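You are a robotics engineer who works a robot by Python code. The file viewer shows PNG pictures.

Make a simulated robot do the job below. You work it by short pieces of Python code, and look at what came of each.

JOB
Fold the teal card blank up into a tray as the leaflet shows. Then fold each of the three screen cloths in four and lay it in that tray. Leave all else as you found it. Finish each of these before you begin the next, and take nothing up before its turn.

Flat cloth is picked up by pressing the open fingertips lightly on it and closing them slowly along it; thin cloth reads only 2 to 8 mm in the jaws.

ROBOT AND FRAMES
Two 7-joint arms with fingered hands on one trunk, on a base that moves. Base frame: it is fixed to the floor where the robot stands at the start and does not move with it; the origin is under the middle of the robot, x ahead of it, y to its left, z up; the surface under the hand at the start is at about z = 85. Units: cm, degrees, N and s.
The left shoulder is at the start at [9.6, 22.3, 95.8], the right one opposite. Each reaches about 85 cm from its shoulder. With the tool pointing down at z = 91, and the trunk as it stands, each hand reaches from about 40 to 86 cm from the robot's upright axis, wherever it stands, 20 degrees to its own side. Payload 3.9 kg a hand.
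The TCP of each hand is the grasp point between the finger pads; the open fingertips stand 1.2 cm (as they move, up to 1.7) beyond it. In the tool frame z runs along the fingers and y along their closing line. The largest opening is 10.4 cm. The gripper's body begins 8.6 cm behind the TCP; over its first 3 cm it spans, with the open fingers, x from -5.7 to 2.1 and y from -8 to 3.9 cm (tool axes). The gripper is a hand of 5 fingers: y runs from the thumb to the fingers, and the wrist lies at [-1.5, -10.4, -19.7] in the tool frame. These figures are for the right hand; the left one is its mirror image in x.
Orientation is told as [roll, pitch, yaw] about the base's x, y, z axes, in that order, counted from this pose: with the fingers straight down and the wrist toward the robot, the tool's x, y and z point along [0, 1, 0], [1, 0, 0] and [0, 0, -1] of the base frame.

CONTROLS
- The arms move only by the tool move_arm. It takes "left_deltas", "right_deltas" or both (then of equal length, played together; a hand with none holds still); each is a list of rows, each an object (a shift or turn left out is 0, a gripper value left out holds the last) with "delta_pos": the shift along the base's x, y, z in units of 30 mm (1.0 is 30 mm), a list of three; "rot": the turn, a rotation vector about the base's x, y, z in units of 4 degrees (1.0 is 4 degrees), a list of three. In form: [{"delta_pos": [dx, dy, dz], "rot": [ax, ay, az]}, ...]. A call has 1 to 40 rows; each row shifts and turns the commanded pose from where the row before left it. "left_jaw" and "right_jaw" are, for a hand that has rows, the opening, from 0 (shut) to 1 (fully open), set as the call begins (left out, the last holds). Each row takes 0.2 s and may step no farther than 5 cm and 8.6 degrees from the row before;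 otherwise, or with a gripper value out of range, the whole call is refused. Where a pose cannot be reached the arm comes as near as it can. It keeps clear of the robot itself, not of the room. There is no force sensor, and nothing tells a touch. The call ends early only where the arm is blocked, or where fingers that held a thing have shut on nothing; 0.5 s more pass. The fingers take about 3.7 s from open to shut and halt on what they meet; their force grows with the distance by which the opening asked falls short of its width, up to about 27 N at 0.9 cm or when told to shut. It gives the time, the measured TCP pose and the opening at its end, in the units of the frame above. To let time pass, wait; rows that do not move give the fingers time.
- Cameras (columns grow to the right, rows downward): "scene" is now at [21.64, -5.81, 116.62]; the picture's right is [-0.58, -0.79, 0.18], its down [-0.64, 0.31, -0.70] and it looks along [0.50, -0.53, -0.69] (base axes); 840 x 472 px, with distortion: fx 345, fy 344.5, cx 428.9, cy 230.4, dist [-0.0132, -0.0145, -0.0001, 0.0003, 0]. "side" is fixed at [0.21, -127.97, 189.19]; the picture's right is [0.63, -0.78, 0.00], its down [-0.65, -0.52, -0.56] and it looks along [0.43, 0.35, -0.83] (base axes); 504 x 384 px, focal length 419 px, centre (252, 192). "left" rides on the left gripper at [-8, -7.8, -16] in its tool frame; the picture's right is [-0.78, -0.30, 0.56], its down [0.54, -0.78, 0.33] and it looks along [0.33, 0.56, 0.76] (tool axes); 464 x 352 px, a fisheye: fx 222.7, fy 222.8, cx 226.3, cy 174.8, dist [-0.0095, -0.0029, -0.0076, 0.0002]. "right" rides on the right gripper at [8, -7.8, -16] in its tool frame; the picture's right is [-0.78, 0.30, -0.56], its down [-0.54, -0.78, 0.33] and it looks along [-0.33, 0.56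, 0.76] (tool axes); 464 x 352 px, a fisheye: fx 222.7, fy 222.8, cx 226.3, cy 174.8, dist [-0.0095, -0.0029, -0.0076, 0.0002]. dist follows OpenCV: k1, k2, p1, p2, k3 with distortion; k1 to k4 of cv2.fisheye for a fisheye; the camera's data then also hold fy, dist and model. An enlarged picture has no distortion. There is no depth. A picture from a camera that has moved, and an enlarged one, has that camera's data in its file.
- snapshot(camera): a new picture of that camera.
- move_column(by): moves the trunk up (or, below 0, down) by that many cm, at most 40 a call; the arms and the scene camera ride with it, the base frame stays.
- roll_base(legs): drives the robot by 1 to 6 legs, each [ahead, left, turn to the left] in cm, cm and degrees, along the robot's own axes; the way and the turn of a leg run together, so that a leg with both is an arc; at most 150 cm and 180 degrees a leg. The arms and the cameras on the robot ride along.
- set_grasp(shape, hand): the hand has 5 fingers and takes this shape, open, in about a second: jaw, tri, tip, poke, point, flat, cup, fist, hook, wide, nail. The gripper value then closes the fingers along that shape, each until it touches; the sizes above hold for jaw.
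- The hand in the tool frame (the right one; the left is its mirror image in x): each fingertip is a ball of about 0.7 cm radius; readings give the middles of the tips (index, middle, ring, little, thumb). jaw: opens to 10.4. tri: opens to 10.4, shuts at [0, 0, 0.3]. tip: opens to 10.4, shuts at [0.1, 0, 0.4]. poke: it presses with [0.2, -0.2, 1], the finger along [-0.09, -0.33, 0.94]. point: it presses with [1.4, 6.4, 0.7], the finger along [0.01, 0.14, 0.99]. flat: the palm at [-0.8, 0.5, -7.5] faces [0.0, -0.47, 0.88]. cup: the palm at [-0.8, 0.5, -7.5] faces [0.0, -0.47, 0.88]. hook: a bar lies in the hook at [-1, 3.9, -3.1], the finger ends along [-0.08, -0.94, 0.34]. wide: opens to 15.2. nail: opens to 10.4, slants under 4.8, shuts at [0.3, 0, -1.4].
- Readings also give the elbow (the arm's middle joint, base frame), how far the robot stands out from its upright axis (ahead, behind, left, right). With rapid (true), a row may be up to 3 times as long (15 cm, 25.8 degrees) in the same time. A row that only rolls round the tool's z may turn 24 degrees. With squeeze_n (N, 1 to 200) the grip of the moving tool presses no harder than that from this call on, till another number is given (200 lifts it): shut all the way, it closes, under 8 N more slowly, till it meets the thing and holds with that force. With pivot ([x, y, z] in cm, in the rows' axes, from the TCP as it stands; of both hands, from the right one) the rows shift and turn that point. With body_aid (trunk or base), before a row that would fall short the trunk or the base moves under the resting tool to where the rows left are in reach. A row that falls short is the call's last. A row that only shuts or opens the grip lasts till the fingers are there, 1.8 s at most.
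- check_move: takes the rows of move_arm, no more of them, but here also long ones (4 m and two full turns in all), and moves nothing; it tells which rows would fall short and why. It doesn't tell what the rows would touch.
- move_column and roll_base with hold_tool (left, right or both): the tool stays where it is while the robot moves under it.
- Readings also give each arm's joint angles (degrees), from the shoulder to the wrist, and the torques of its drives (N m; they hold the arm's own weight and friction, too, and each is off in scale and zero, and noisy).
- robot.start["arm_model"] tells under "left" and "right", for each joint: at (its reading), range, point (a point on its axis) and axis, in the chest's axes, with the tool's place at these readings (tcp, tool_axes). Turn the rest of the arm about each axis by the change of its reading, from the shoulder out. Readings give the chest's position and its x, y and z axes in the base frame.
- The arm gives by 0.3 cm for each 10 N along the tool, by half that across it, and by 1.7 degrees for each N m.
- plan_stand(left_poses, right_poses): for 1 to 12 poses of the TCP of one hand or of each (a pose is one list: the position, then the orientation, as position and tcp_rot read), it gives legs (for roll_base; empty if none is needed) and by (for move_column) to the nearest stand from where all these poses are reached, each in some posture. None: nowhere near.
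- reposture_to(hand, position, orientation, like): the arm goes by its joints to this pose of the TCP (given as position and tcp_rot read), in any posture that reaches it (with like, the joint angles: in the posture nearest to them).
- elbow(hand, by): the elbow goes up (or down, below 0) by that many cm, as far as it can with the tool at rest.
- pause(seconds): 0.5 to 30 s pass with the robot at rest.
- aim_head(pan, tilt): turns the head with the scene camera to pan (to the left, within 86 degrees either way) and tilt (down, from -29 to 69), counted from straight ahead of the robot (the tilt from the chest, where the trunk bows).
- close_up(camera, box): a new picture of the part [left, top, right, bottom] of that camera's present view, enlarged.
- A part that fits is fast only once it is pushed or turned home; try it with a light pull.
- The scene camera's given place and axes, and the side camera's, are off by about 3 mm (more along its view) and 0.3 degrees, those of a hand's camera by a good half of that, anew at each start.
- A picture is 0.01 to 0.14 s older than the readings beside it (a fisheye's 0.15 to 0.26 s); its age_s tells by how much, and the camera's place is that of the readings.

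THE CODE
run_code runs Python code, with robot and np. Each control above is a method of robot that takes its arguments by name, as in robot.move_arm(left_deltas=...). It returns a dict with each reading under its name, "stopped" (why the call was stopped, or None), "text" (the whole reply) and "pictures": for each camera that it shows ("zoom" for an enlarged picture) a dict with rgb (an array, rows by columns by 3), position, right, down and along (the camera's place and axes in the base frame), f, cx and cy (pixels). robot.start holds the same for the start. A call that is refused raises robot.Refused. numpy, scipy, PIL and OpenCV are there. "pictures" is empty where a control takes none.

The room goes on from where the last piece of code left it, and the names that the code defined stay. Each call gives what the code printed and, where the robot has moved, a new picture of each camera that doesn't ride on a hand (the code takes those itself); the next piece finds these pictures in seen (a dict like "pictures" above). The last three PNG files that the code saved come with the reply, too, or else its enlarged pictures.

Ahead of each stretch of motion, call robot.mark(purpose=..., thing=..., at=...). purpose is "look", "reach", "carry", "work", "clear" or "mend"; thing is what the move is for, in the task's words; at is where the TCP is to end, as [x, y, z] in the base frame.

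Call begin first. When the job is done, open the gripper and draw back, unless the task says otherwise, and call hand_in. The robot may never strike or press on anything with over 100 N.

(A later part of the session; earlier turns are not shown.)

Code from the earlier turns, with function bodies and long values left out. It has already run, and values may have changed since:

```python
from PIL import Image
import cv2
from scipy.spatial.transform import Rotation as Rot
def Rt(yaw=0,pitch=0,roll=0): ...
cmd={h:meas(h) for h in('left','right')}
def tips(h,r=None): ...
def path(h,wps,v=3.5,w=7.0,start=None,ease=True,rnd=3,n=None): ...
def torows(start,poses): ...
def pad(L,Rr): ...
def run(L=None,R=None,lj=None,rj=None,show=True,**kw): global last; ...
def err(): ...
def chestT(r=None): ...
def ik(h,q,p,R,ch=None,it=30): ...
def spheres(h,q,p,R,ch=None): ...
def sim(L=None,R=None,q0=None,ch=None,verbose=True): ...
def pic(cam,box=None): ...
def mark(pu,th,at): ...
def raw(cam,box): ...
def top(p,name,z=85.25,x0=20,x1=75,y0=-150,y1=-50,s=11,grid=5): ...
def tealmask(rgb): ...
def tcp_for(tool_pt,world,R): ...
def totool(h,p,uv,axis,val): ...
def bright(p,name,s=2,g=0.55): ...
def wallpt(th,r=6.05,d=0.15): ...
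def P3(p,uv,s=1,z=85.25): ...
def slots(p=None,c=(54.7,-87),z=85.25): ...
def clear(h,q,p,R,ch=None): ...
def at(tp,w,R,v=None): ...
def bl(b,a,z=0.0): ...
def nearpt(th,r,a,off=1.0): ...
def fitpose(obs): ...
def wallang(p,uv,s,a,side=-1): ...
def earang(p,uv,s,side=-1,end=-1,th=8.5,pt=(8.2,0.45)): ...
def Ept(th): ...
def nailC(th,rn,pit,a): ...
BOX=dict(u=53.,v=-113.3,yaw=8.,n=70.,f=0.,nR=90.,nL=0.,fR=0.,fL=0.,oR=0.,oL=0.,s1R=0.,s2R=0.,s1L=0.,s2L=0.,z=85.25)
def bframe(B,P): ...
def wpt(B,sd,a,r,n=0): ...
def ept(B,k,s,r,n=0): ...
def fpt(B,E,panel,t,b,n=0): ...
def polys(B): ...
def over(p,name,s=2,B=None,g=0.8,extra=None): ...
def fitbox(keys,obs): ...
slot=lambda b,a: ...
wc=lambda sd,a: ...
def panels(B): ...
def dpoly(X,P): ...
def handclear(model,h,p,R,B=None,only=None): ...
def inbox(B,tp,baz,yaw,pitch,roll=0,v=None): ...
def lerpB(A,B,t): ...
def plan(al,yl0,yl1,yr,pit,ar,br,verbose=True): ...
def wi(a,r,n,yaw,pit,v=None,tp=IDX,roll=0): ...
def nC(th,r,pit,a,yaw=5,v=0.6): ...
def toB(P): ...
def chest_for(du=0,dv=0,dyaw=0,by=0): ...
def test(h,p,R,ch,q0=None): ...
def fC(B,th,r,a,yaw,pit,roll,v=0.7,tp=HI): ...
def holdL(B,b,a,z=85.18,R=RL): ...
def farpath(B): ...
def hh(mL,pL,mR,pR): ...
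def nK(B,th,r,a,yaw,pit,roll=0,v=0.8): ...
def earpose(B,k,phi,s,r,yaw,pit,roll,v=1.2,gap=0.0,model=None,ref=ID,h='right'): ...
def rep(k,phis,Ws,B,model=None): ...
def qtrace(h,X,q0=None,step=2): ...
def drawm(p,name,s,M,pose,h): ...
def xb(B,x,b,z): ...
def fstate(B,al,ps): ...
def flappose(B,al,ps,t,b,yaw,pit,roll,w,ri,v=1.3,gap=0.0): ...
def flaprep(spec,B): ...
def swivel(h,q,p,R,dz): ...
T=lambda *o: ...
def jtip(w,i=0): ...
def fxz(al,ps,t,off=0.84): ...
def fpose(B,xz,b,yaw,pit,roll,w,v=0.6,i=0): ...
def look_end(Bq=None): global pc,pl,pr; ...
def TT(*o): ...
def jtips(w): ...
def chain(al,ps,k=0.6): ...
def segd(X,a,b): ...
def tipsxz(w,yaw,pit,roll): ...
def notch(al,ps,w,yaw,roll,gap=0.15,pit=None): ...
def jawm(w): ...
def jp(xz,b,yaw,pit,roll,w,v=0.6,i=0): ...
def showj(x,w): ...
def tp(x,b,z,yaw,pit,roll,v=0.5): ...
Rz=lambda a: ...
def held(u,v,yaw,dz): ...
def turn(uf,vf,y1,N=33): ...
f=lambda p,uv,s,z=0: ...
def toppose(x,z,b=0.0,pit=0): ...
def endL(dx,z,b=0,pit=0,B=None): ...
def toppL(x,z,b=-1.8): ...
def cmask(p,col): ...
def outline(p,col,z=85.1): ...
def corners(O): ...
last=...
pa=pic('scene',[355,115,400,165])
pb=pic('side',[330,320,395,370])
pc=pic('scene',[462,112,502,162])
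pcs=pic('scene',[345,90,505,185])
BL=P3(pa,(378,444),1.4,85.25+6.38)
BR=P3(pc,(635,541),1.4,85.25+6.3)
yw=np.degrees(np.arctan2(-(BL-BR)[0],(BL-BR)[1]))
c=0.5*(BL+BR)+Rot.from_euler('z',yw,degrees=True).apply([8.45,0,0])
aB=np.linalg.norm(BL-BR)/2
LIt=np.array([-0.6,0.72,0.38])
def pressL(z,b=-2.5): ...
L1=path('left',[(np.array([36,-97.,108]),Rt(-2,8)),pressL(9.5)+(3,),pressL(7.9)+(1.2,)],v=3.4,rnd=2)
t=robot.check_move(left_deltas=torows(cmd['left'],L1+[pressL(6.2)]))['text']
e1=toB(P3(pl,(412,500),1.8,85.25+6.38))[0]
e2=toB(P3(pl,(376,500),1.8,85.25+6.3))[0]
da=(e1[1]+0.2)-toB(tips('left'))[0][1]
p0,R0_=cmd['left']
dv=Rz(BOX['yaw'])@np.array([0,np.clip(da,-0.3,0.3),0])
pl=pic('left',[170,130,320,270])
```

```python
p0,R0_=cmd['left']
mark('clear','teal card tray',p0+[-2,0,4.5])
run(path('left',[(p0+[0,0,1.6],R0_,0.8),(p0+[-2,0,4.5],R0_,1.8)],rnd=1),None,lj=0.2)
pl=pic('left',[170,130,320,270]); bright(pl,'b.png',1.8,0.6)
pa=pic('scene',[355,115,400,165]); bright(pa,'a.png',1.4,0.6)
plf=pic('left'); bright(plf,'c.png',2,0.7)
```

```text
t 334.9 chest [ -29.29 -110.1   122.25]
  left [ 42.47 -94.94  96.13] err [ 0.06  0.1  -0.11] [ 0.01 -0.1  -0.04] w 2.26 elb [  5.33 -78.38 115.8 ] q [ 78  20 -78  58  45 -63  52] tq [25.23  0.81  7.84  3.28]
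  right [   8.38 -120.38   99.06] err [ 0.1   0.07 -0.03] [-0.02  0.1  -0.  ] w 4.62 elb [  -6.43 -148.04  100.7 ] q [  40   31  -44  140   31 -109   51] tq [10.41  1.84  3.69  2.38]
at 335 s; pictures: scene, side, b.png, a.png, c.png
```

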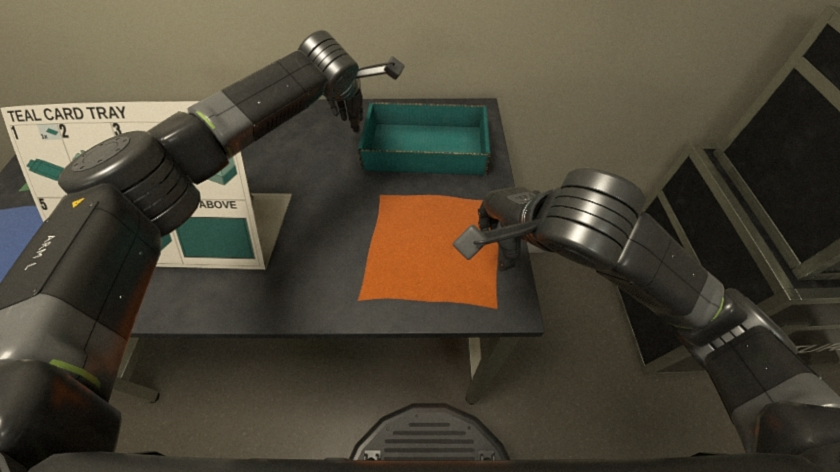

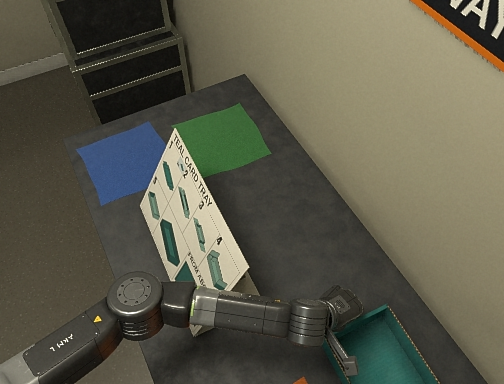

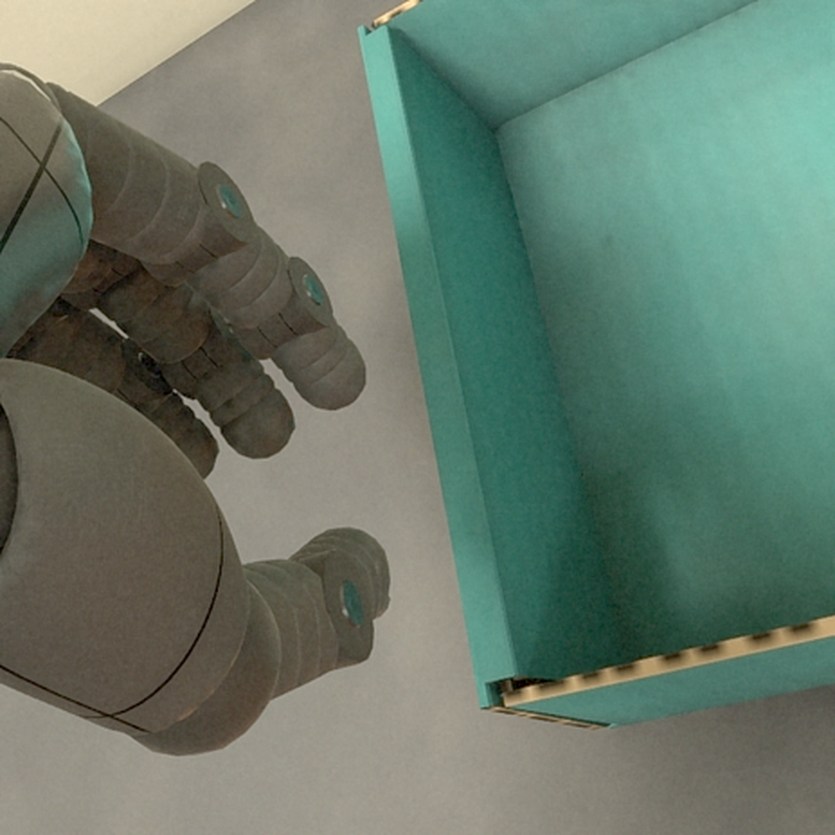

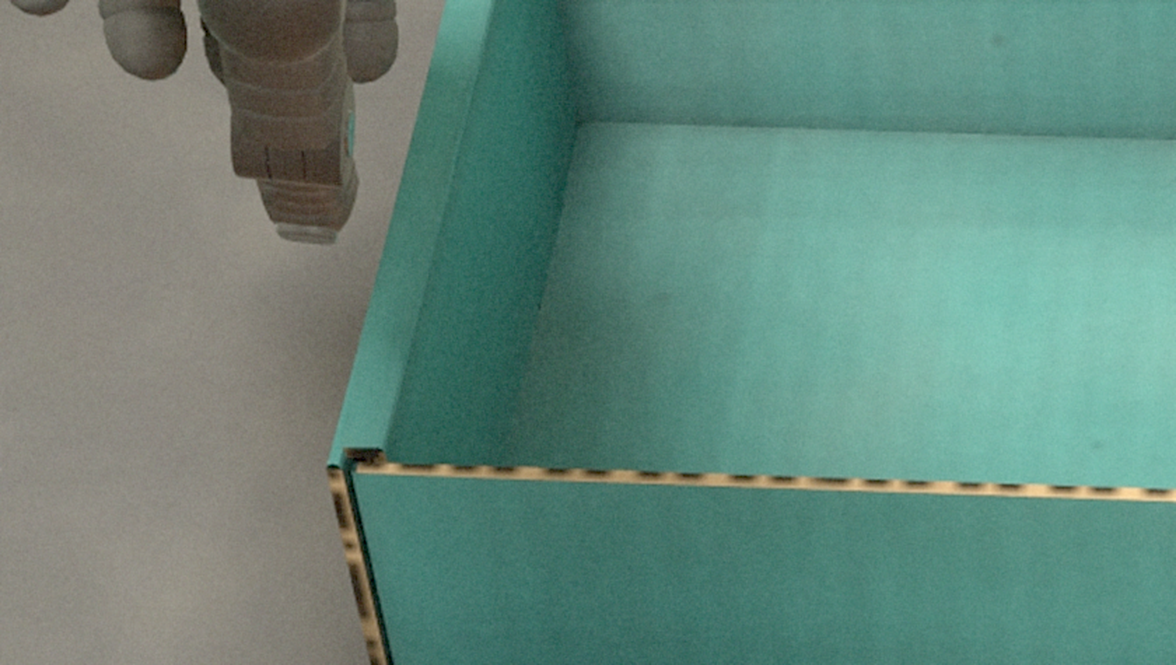

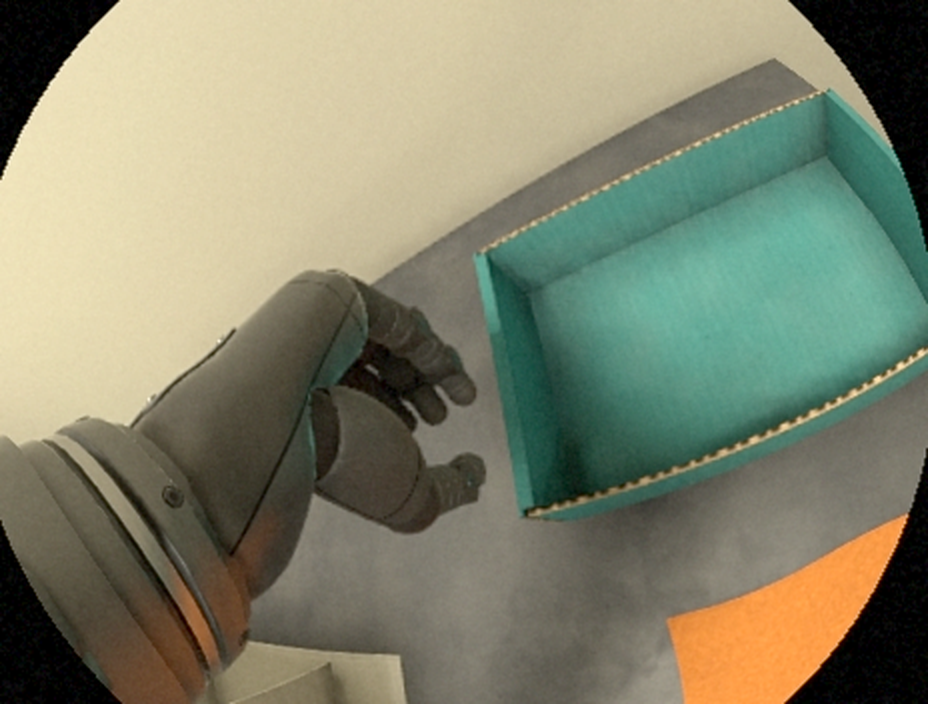

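```python
po=pic('scene',[345,185,520,320]); O=outline(po,'o'); print(corners(O))
CO=corners(O); CO['FR']=np.array([29.4,-124.1])+ (CO['FL']-np.array([31.3,-99.4]))
def cframe(C):
    eu=(C['FL']+C['FR']-C['NL']-C['NR']); ev=(C['NL']+C['FL']-C['NR']-C['FR']); a=np.degrees(np.arctan2(eu[1],eu[0])); b=np.degrees(np.arctan2(-ev[0],ev[1])); y=(a+b)/2
    return y,np.array([np.cos(np.radians(y)),np.sin(np.radians(y)),0]),np.array([-np.sin(np.radians(y)),np.cos(np.radians(y)),0])
cy,eu,ev=cframe(CO); print(cy)
v3=lambda c,z:np.array([c[0],c[1],z])
WOP=4.0
def pinchpose(thumb_xy,yaw,z,w=None,pit=0):
    w=w or WOP; R=Rt(yaw,pit); p=v3(thumb_xy,0)-R@np.array([0,-w/2-0.78,0.32]); p[2]=z; return (p,R)
def edge_at(O,c,along,inward,d):
    "point of the outline d along the edge from corner c"
    X=O-c[:2]; s=X@along[:2]; t=X@inward[:2]; m=(np.abs(s-d)<0.5)&(np.abs(t)<2); return c[:2]+along[:2]*d+inward[:2]*np.median(t[m])
eL=edge_at(O,CO['NL'],-ev,eu,1.7); eR=edge_at(O,CO['NR'],ev,eu,1.7); print(eL,eR)
gL=pinchpose(eL,cy-16,87.2); gR=pinchpose(eR,cy+16,87.2); print(gL[0],gR[0])
L1=path('left',[(np.array([30,-96.5,98.]),Rt(-2,2)),(gL[0]+[3,0,5.5],gL[1]),(gL[0],gL[1],1.8)],v=3.4,rnd=3)
R1=path('right',[(gR[0]+[0,0,3],gR[1],1.2),(gR[0],gR[1],1.2)],rnd=3,n=len(L1))
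sim(L1,R1); Lp,Rp,n=pad(L1,R1); t=robot.check_move(left_deltas=torows(cmd['left'],Lp),right_deltas=torows(cmd['right'],Rp))['text']; print(n,t[:200])
if t.startswith('every'):
    mark('reach','orange screen cloth (near corners)',gR[0]-[0,0,1.2])
    run(L1,R1,lj=WOP/10.4,rj=WOP/10.4,squeeze_n=200)
    print(last['left_fingertips'],last['right_fingertips']); print(tips('left'),tips('right'))
    pl=pic('left',[130,120,320,290]); bright(pl,'b.png',1.7,0.7)
    pr=pic('right',[140,120,330,290]); bright(pr,'c.png',1.7,0.7)
```

```text
{'NL': array([  6. , -97.5]), 'NR': array([   4.4, -122.3]), 'FL': array([ 31.3, -99.3]), 'FR': array([  29.7, -122. ])}
-4.012426880350141
[  6.25 -99.22] [   4.67 -120.61]
[   8.87 -100.17   87.2 ] [   7.39 -120.04   87.2 ]
15 rows {'left -ikerr': (-0.0, 14, ''), 'left elbowbend': (62.4, 0, ''), 'left limit': (13.5, 12, 4), 'left leaflet': (7.4, 0, 'fore'), 'left wall': (25.4, 0, 'palm'), 'left table': (9.0, 14, 'palm'), 'right -ikerr': (-0.0, 14, ''), 'right elbowbend': (132.9, 14, ''), 'right limit': (4.0, 0, 4), 'right leaflet': (38.2, 14, 'cam'), 'right wall': (57.2, 0, 'palm'), 'right table': (9.0, 14, 'palm'), 'arms': (2.7, 14, ('cam', 'cam'))}
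   left end q [ 58  47 -89 130  24 -73  71] elbow [ -4.88 -65.31 109.36]
   right end q [ 24  36 -54 133  12 -89  53] elbow [ -13.64 -150.29   97.6 ]
15 every row is in reach
left fingertips at the last pose, as now bent (base frame): [[2.3, -119.5, 86.7], [3.4, -118.2, 86.7], [4.5, -117.1, 87.1], [5.7, -116.2, 88.3], [0.1, -116.4, 86.9]]
right finger
t 339.0 chest [ -29.46 -110.06  122.23]
  left [  9.02 -99.99  87.06] err [ 0.15  0.18 -0.14] [0.   0.   0.27] w 3.96 elb [ -5.16 -65.23 109.6 ] q [ 59  47 -89 130  24 -72  71] tq [14.04  1.47  7.5   4.79]
  right [   7.37 -119.96   87.2 ] err [-0.02  0.08  0.  ] [-0.14  0.17  0.07] w 4.0 elb [ -12.98 -150.51   97.9 ] q [ 26  36 -56 133  13 -90  54] tq [8.68 2.5  3.75 4.39]
[[-0.63, 2.6, 0.32], [1.16, 2.71, 0.38], [2.69, 2.74, 0.0], [4.26, 2.99, -1.24], [0.07, -2.77, 0.26]] [[0.58, 2.68, 0.4], [-1.12, 2.74, 0.47], [-2.8, 2.81, -0.02], [-4.16, 3.02, -1.25], [0.01, -2.77, 0.23]]
[[  11.25 -101.46   86.74]
 [  11.96  -99.81   86.68]
 [  12.5   -98.38   87.06]
 [  13.27  -96.99   88.3 ]
 [   6.43  -98.99   86.8 ]] [[   9.86 -118.83   86.79]
 [  10.28 -120.48   86.72]
 [  10.7  -122.11   87.22]
 [  11.19 -123.39   88.45]
 [   4.65 -120.53   86.98]]
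at 339 s; pictures: scene, side, b.png, c.png
```

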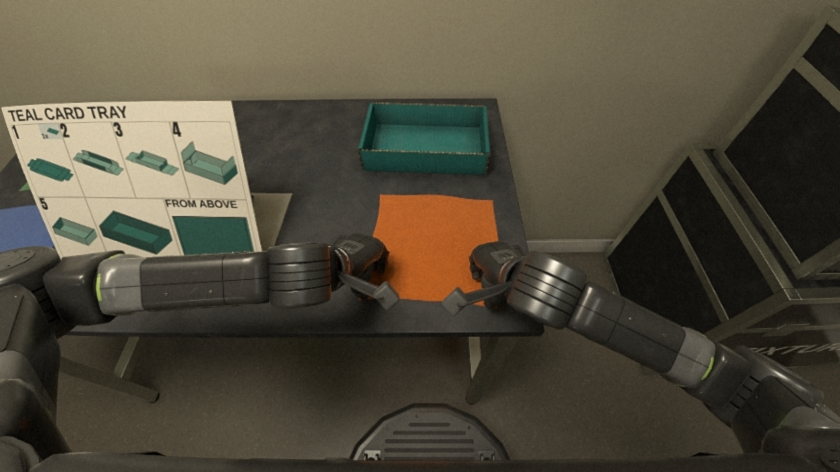

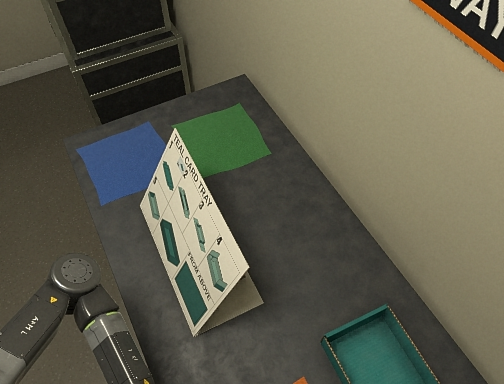

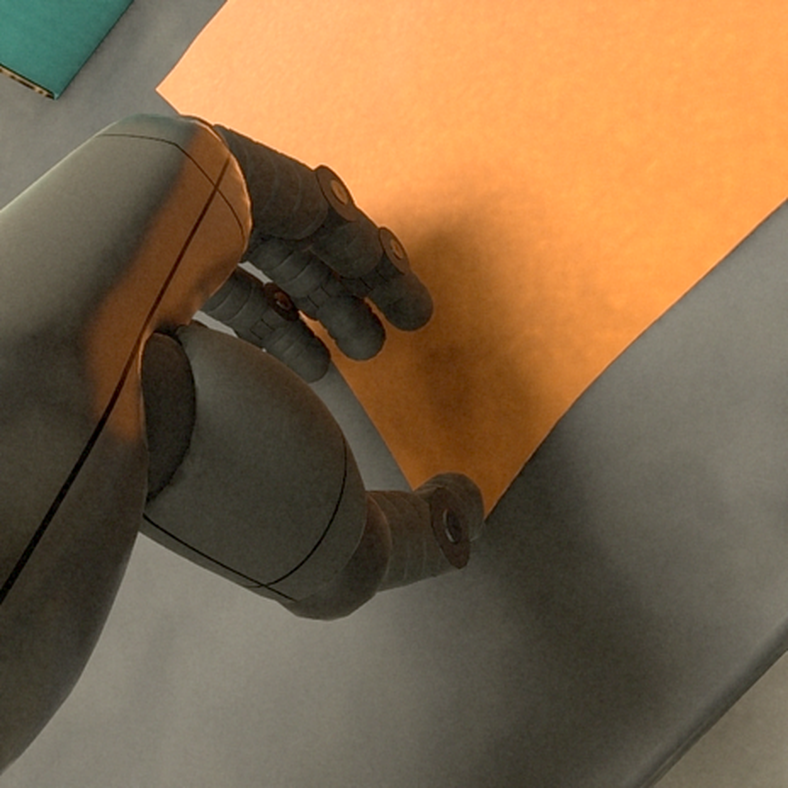

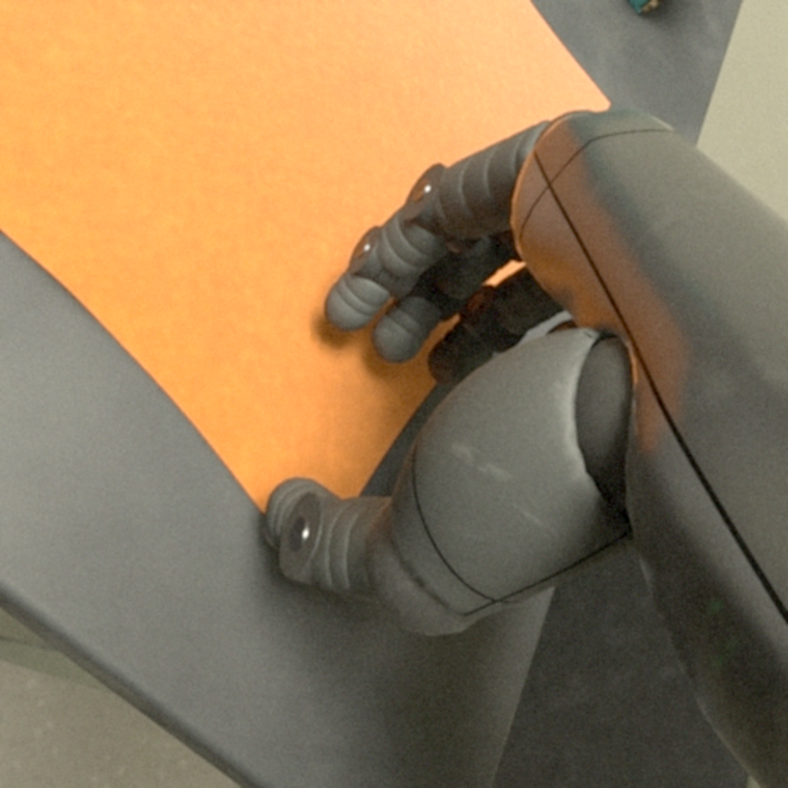

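```python
gL=pinchpose(eL-[0.15,0.15],cy-16,86.12,pit=1.5); gR=pinchpose(eR-[0,0.05],cy+16,86.0,pit=1.5)
run(path('left',[gL+(0.4,)],rnd=2),path('right',[gR+(0.4,)],rnd=2))
print(last['left_fingertips'],last['right_fingertips']); print(tips('left'),tips('right'))
def hands(bl=[130,120,320,290],br=[140,120,330,290],g=0.7):
    global pl,pr
    pl=pic('left',bl); pr=pic('right',br); ims=[]
    for p_ in (pl,pr):
        a=np.asarray(p_['rgb']).astype(float)/255; ims.append(cv2.resize((np.clip(a*1.3,0,1)**g*255).astype(np.uint8),None,fx=1.7,fy=1.7,interpolation=cv2.INTER_CUBIC))
    Image.fromarray(np.hstack(ims)).save('b.png')
hands()
```

```text
t 340.5 chest [ -29.54 -110.06  122.23]
  left [   8.84 -100.16   86.29] err [0.13 0.16 0.17] [-0.   -0.   -0.23] w 3.96 elb [ -5.61 -65.21 109.  ] q [ 57  47 -90 130  20 -71  72] tq [12.08  1.59  5.41  3.97]
  right [   7.4  -120.     86.16] err [0.02 0.09 0.16] [-0.1  -0.02  0.07] w 4.0 elb [ -13.9 -150.9   97.8] q [ 24  37 -57 132  10 -86  54] tq [7.75 3.11 3.25 4.04]
[[-0.63, 2.6, 0.32], [1.16, 2.71, 0.38], [2.69, 2.74, 0.0], [4.26, 2.99, -1.24], [0.03, -2.66, 0.31]] [[0.58, 2.68, 0.4], [-1.12, 2.74, 0.47], [-2.8, 2.81, -0.02], [-4.16, 3.02, -1.25], [0.14, -2.78, 0.41]]
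[[  11.07 -101.65   86.04]
 [  11.79 -100.01   85.98]
 [  12.34  -98.58   86.36]
 [  13.09  -97.19   87.61]
 [   6.36  -99.22   85.91]] [[   9.91 -118.87   85.83]
 [  10.33 -120.52   85.76]
 [  10.74 -122.15   86.26]
 [  11.19 -123.44   87.5 ]
 [   4.67 -120.44   85.68]]
at 341 s; pictures: scene, side, b.png
```

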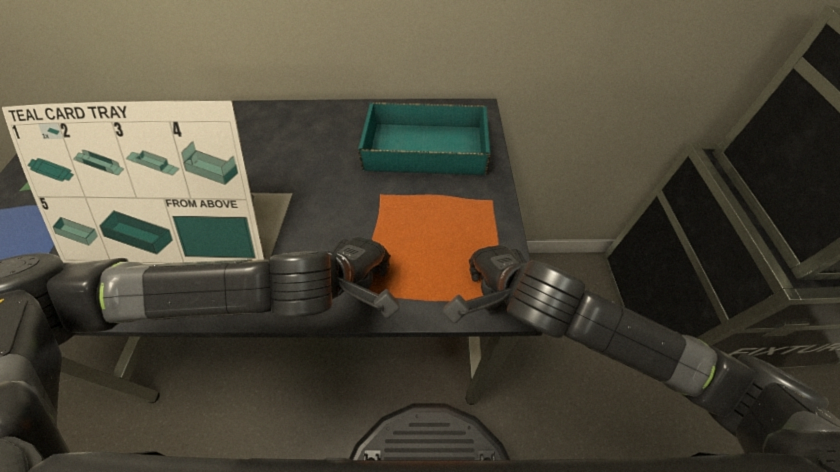

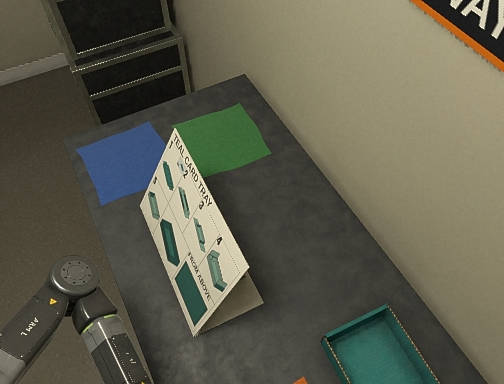

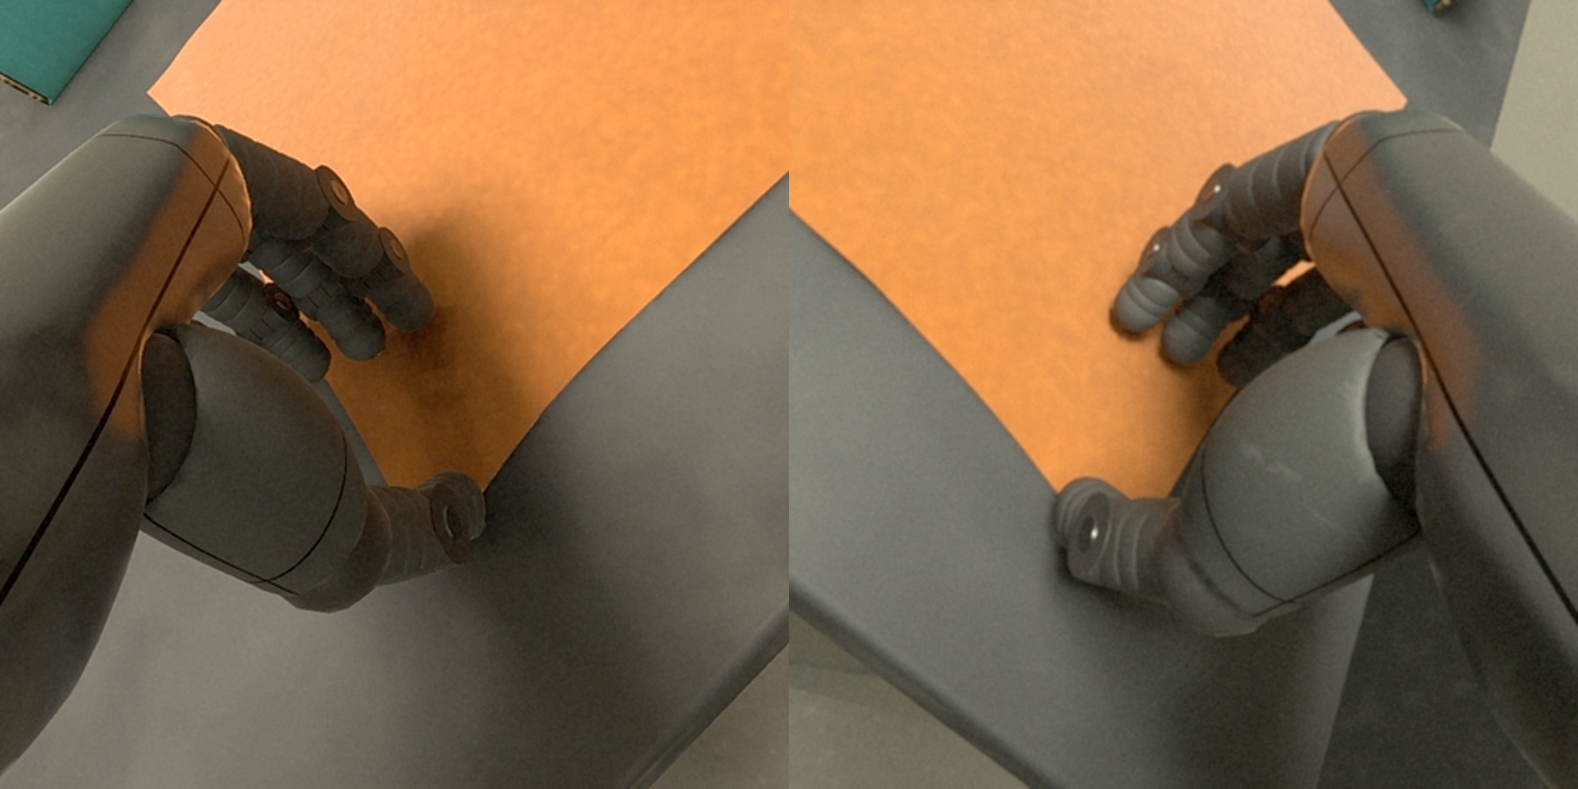

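```python
mark('work','orange screen cloth (first fold)',gR[0])
gL=(gL[0]+[0,0,0.03],Rt(cy-16,0)); gR=(gR[0],Rt(cy+16,0.7))
run([gL]*12,[gR]*12,lj=0,rj=0,squeeze_n=7)
print(last['left_fingertips'],last['right_fingertips']); hands()
```

```text
t 343.1 chest [ -29.54 -110.08  122.23]
  left [   8.76 -100.34   86.3 ] err [ 0.05 -0.02  0.15] [-0.16 -0.15 -0.33] w 0.0 elb [ -5.27 -65.5  109.1 ] q [ 58  46 -90 129  22 -71  71] tq [12.59  2.86  5.62  3.82]
  right [   7.42 -119.96   86.21] err [0.04 0.13 0.21] [ 0.22 -0.06  0.08] w 0.0 elb [ -13.72 -150.83   97.8 ] q [ 24  37 -56 132  11 -86  54] tq [6.94 3.21 2.66 3.13]
[[-0.56, 0.36, 0.53], [1.11, 0.32, 0.4], [2.72, 0.01, 0.0], [4.32, 0.21, -1.25], [0.02, -1.06, 0.49]] [[0.71, 0.38, 0.4], [-1.17, 0.17, 0.4], [-2.84, -0.04, -0.05], [-4.26, 0.22, -1.2], [-0.09, -0.98, 0.41]]
at 343 s; pictures: scene, side, b.png
```

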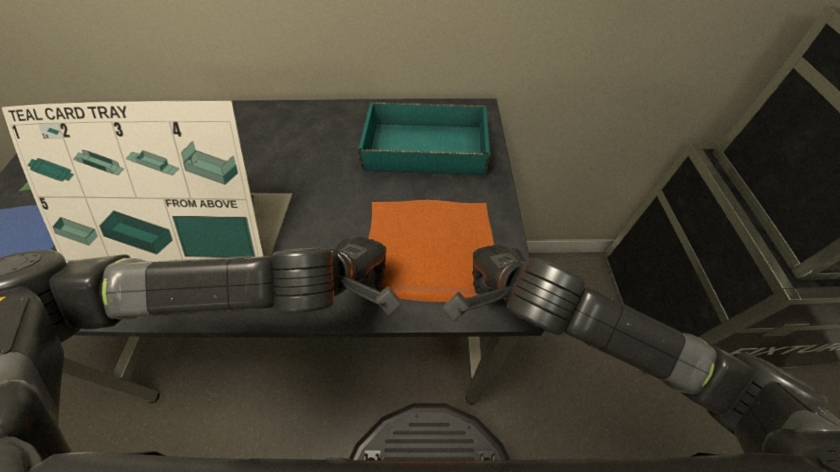

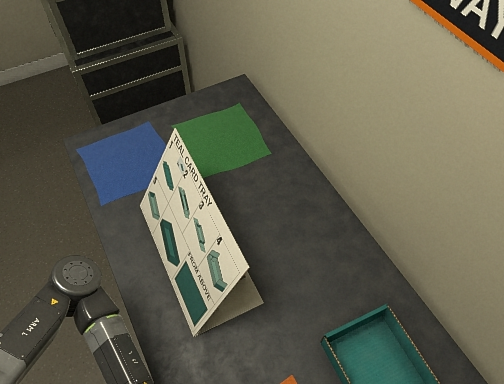

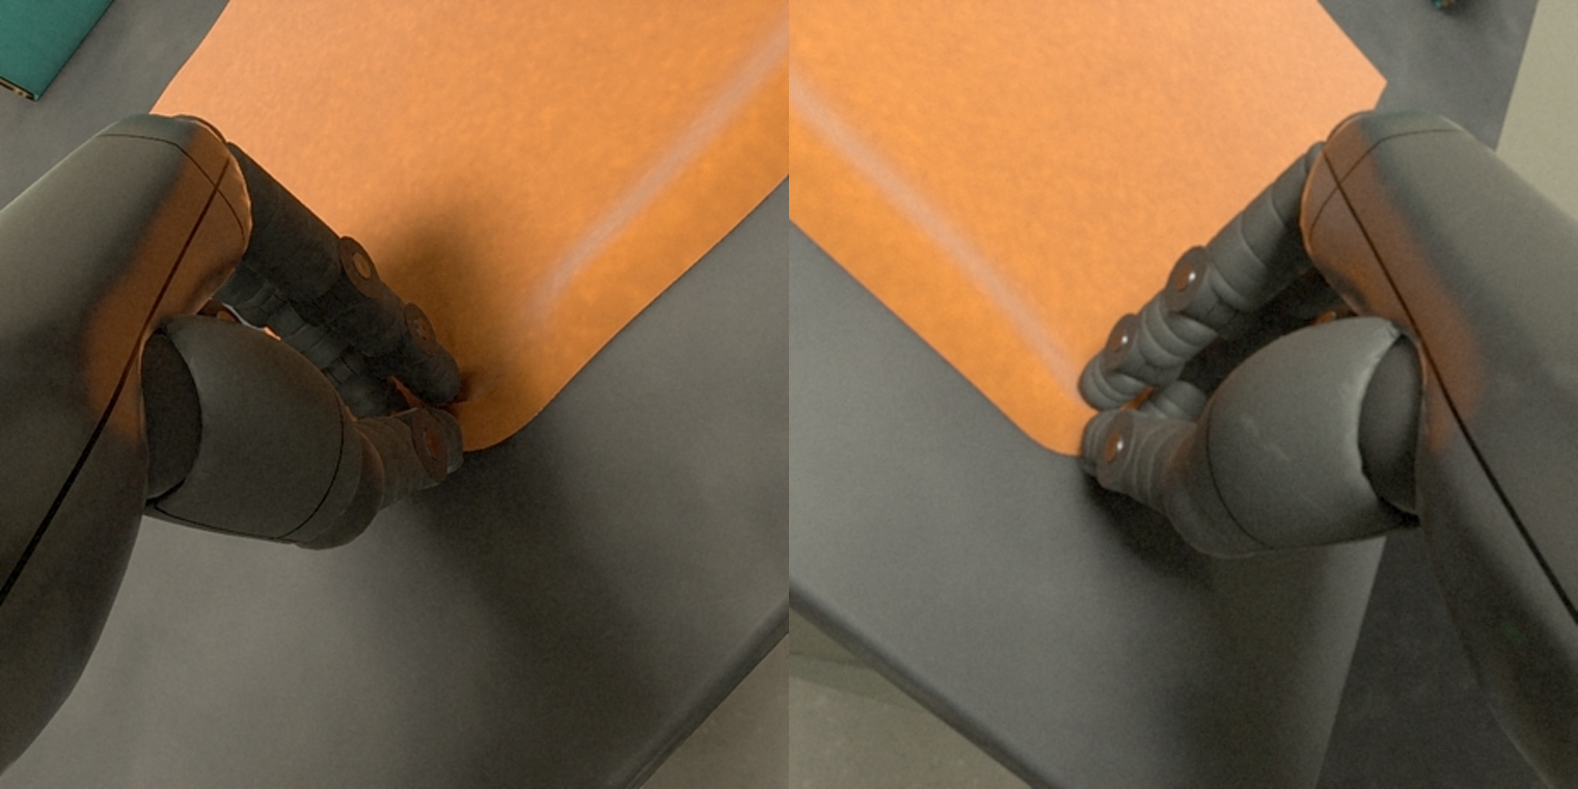

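```python
hands([205,185,275,255],[185,185,255,255],0.55)
po=pic('scene',[345,185,520,320]); top(po,'a.png',85.1,-2,38,-131,-91,22); O=outline(po,'o'); print(corners(O))
```

```text
{'NL': array([ 11.4, -98.3]), 'NR': array([   7. , -119.1]), 'FL': array([ 29.2, -97.7]), 'FR': array([  28.7, -122.7])}
at 343 s; pictures: b.png, a.png
```

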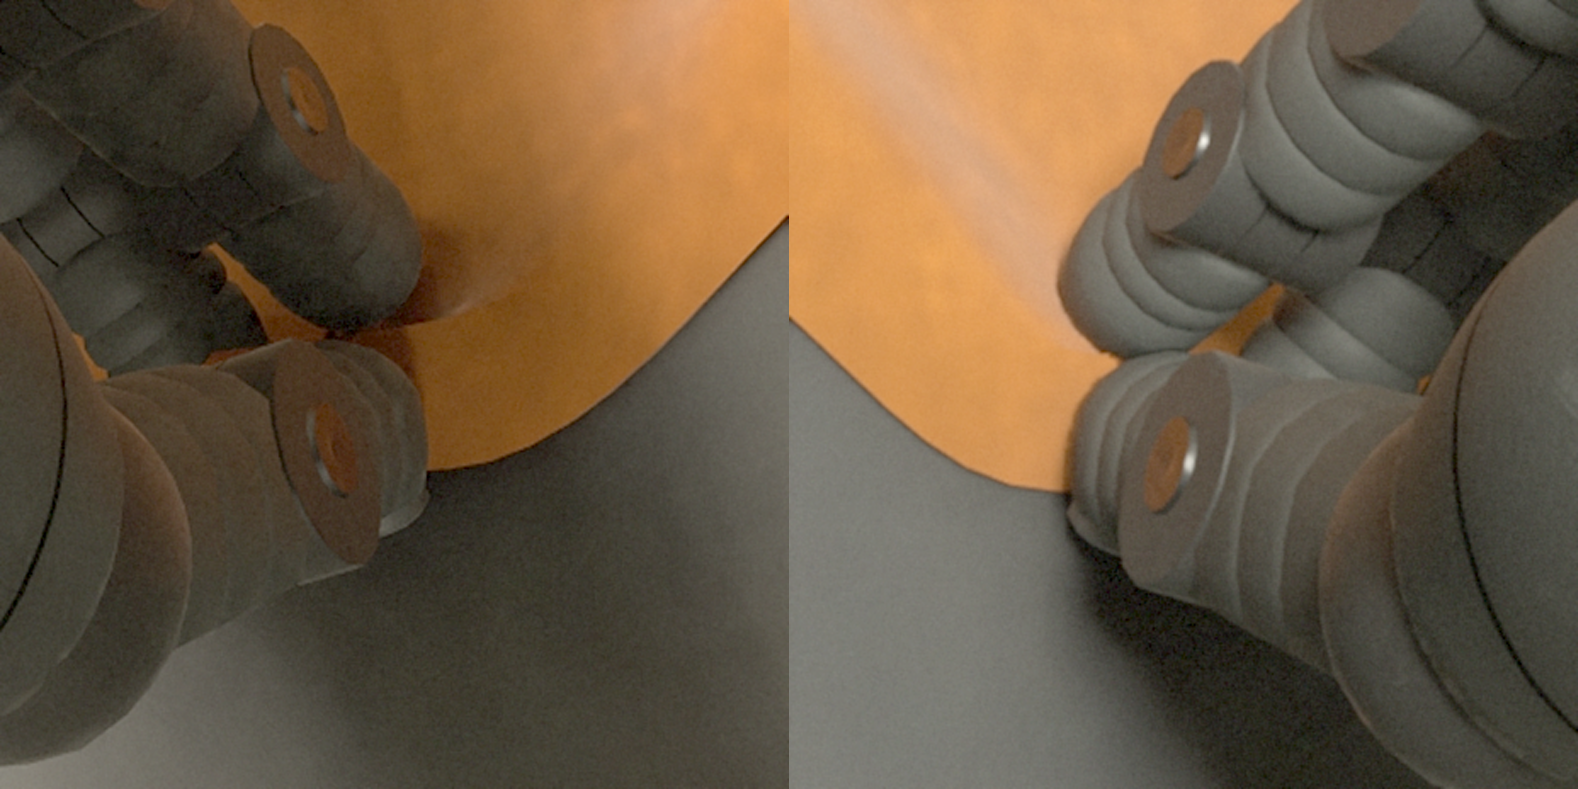

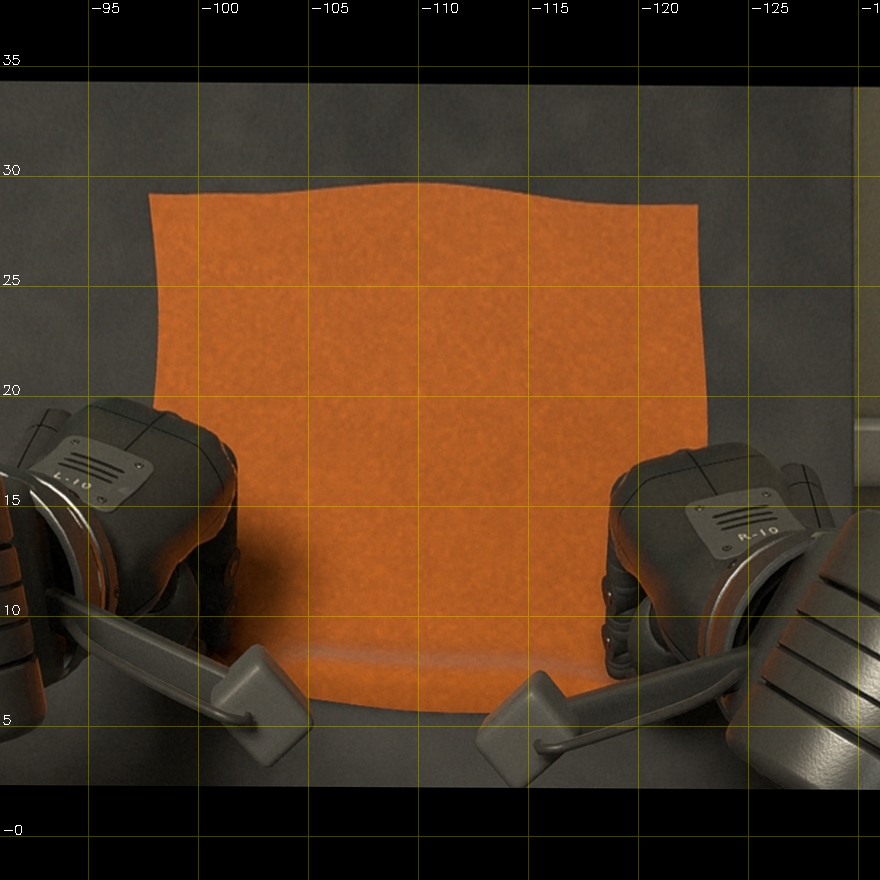

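```python
CO=dict(CO,FL=np.array([29.2,-97.7]),FR=np.array([28.7,-122.7]))
pL,RL_=cmd['left']; pR,RR_=cmd['right']
d=np.array([1.8,0,3.2])
run([cmd['left']]*1+path('left',[(pL+d,RL_,0.9)],rnd=2),[cmd['right']]*1+path('right',[(pR+d,RR_,0.9)],rnd=2),lj=0,rj=0,squeeze_n=20)
print(last['left_fingertips'],last['right_fingertips']); hands([150,140,320,300],[140,140,310,300],0.6)
po=pic('scene',[345,185,520,320]); bright(po,'a.png',1.4,0.8)
```

```text
t 344.9 chest [ -29.44 -110.06  122.25]
  left [  10.6  -100.17   89.25] err [ 0.1   0.15 -0.1 ] [-0.03 -0.09 -0.23] w 0.0 elb [ -4.19 -65.47 111.1 ] q [ 63  47 -88 129  29 -72  69] tq [15.35  1.3   8.71  4.19]
  right [   9.28 -119.95   89.19] err [ 0.1   0.14 -0.01] [0.17 0.14 0.17] w 0.0 elb [ -11.52 -150.11   98.5 ] q [ 29  35 -53 132  16 -91  52] tq [9.49 2.05 3.98 3.92]
[[-0.71, 0.2, 0.43], [1.01, 0.23, 0.45], [2.72, 0.01, 0.0], [4.32, 0.21, -1.25], [0.02, -1.06, 0.49]] [[0.69, -0.2, 0.3], [-1.17, 0.17, 0.4], [-2.84, -0.04, -0.05], [-4.26, 0.22, -1.2], [-0.11, -0.31, 0.14]]
at 345 s; pictures: scene, side, b.png, a.png
```

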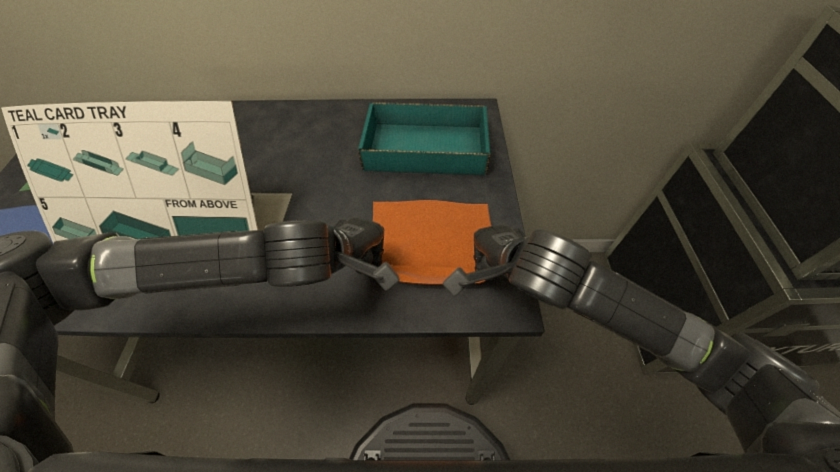

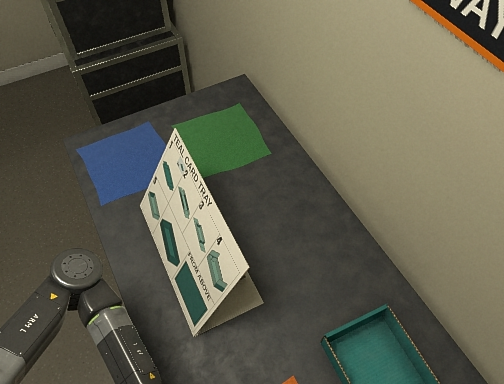

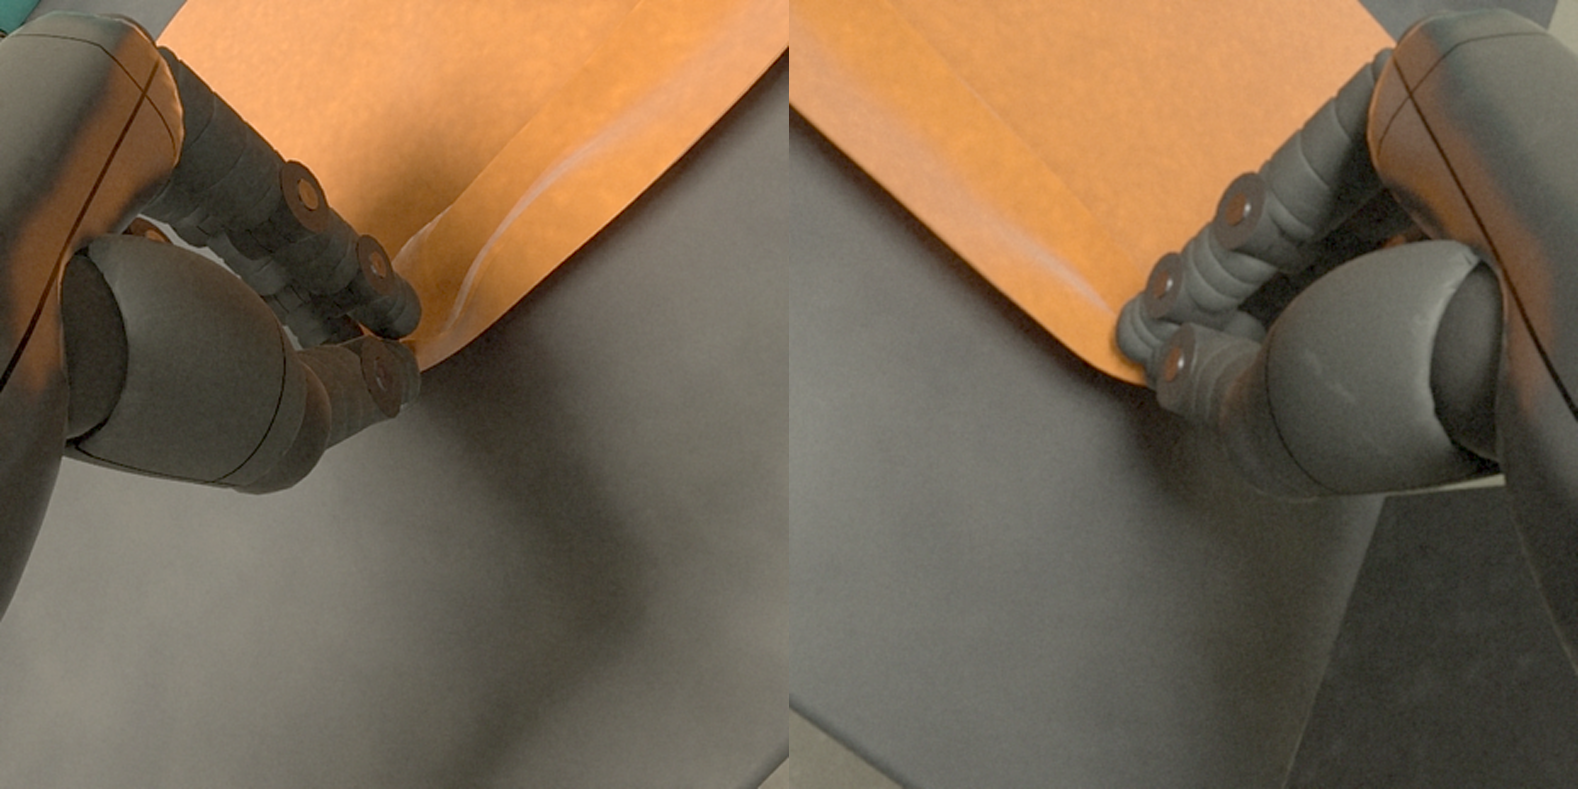

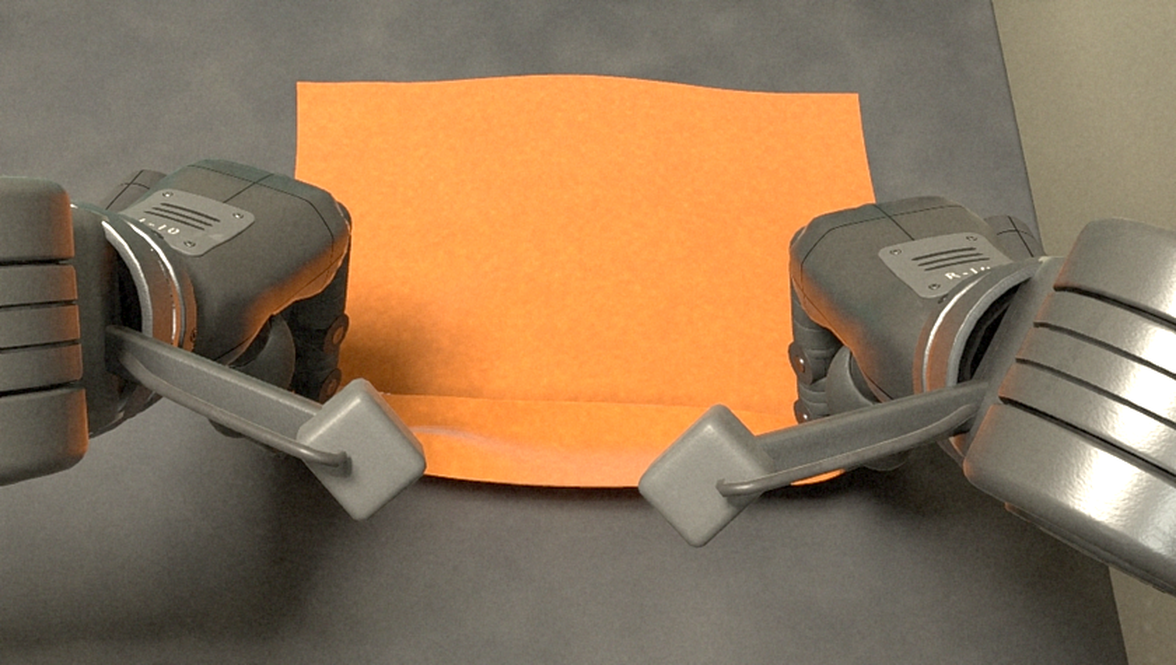

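```python
RLf=Rt(-17,0); RRf=Rt(14.5,0)
def foldpath(h,pts,R,v=1.6): return path(h,[(np.array(p_),R) for p_ in pts],v=v,rnd=3)
eL_=np.array([26.0,-100.3,87.5]); eR_=np.array([25.6,-120.1,87.4])
L1=foldpath('left',[(14.0,-100.3,92.4),(17.8,-100.3,93.8),(22.0,-100.3,91.6),eL_],RLf)
R1=path('right',[(np.array(p_),RRf) for p_ in [(13.0,-120.1,92.6),(17.0,-120.1,94.0),(21.4,-120.1,91.8),eR_]],v=1.6,rnd=3,n=len(L1))
sim(L1,R1); run(L1,R1)
hands([130,120,330,310],[130,120,330,310],0.6)
po=pic('scene',[330,150,540,290]); bright(po,'a.png',1.4,0.8)
```

```text
14 rows {'left -ikerr': (-0.0, 13, ''), 'left elbowbend': (95.8, 13, ''), 'left limit': (15.1, 0, 4), 'left leaflet': (10.6, 13, 'fore'), 'left wall': (39.2, 13, 'palm'), 'left table': (9.3, 13, 'palm'), 'right -ikerr': (-0.0, 13, ''), 'right elbowbend': (96.7, 13, ''), 'right limit': (12.4, 0, 4), 'right leaflet': (32.3, 13, 'cam'), 'right wall': (39.8, 13, 'palm'), 'right table': (9.2, 13, 'palm'), 'arms': (2.5, 13, ('cam', 'cam'))}
   left end q [ 67  35 -85  96  41 -59  54] elbow [  0.36 -70.44 111.27]
   right end q [ 43  27 -50  97  28 -74  35] elbow [  -4.71 -145.54  100.86]
t 348.9 chest [ -29.31 -110.07  122.24]
  left [  26.13 -100.16   87.42] err [ 0.13  0.14 -0.08] [-0.16  0.15  0.06] w 0.0 elb [  0.08 -70.39 111.1 ] q [ 67  36 -84  96  41 -59  53] tq [20.19  1.81  9.1   3.74]
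  right [  25.71 -120.     87.34] err [ 0.11  0.1  -0.06] [ 0.    0.   -0.04] w 0.0 elb [  -4.53 -145.61  100.7 ] q [ 43  26 -50  97  27 -74  35] tq [14.18  1.74  4.88  4.27]
at 349 s; pictures: scene, side, b.png, a.png
```

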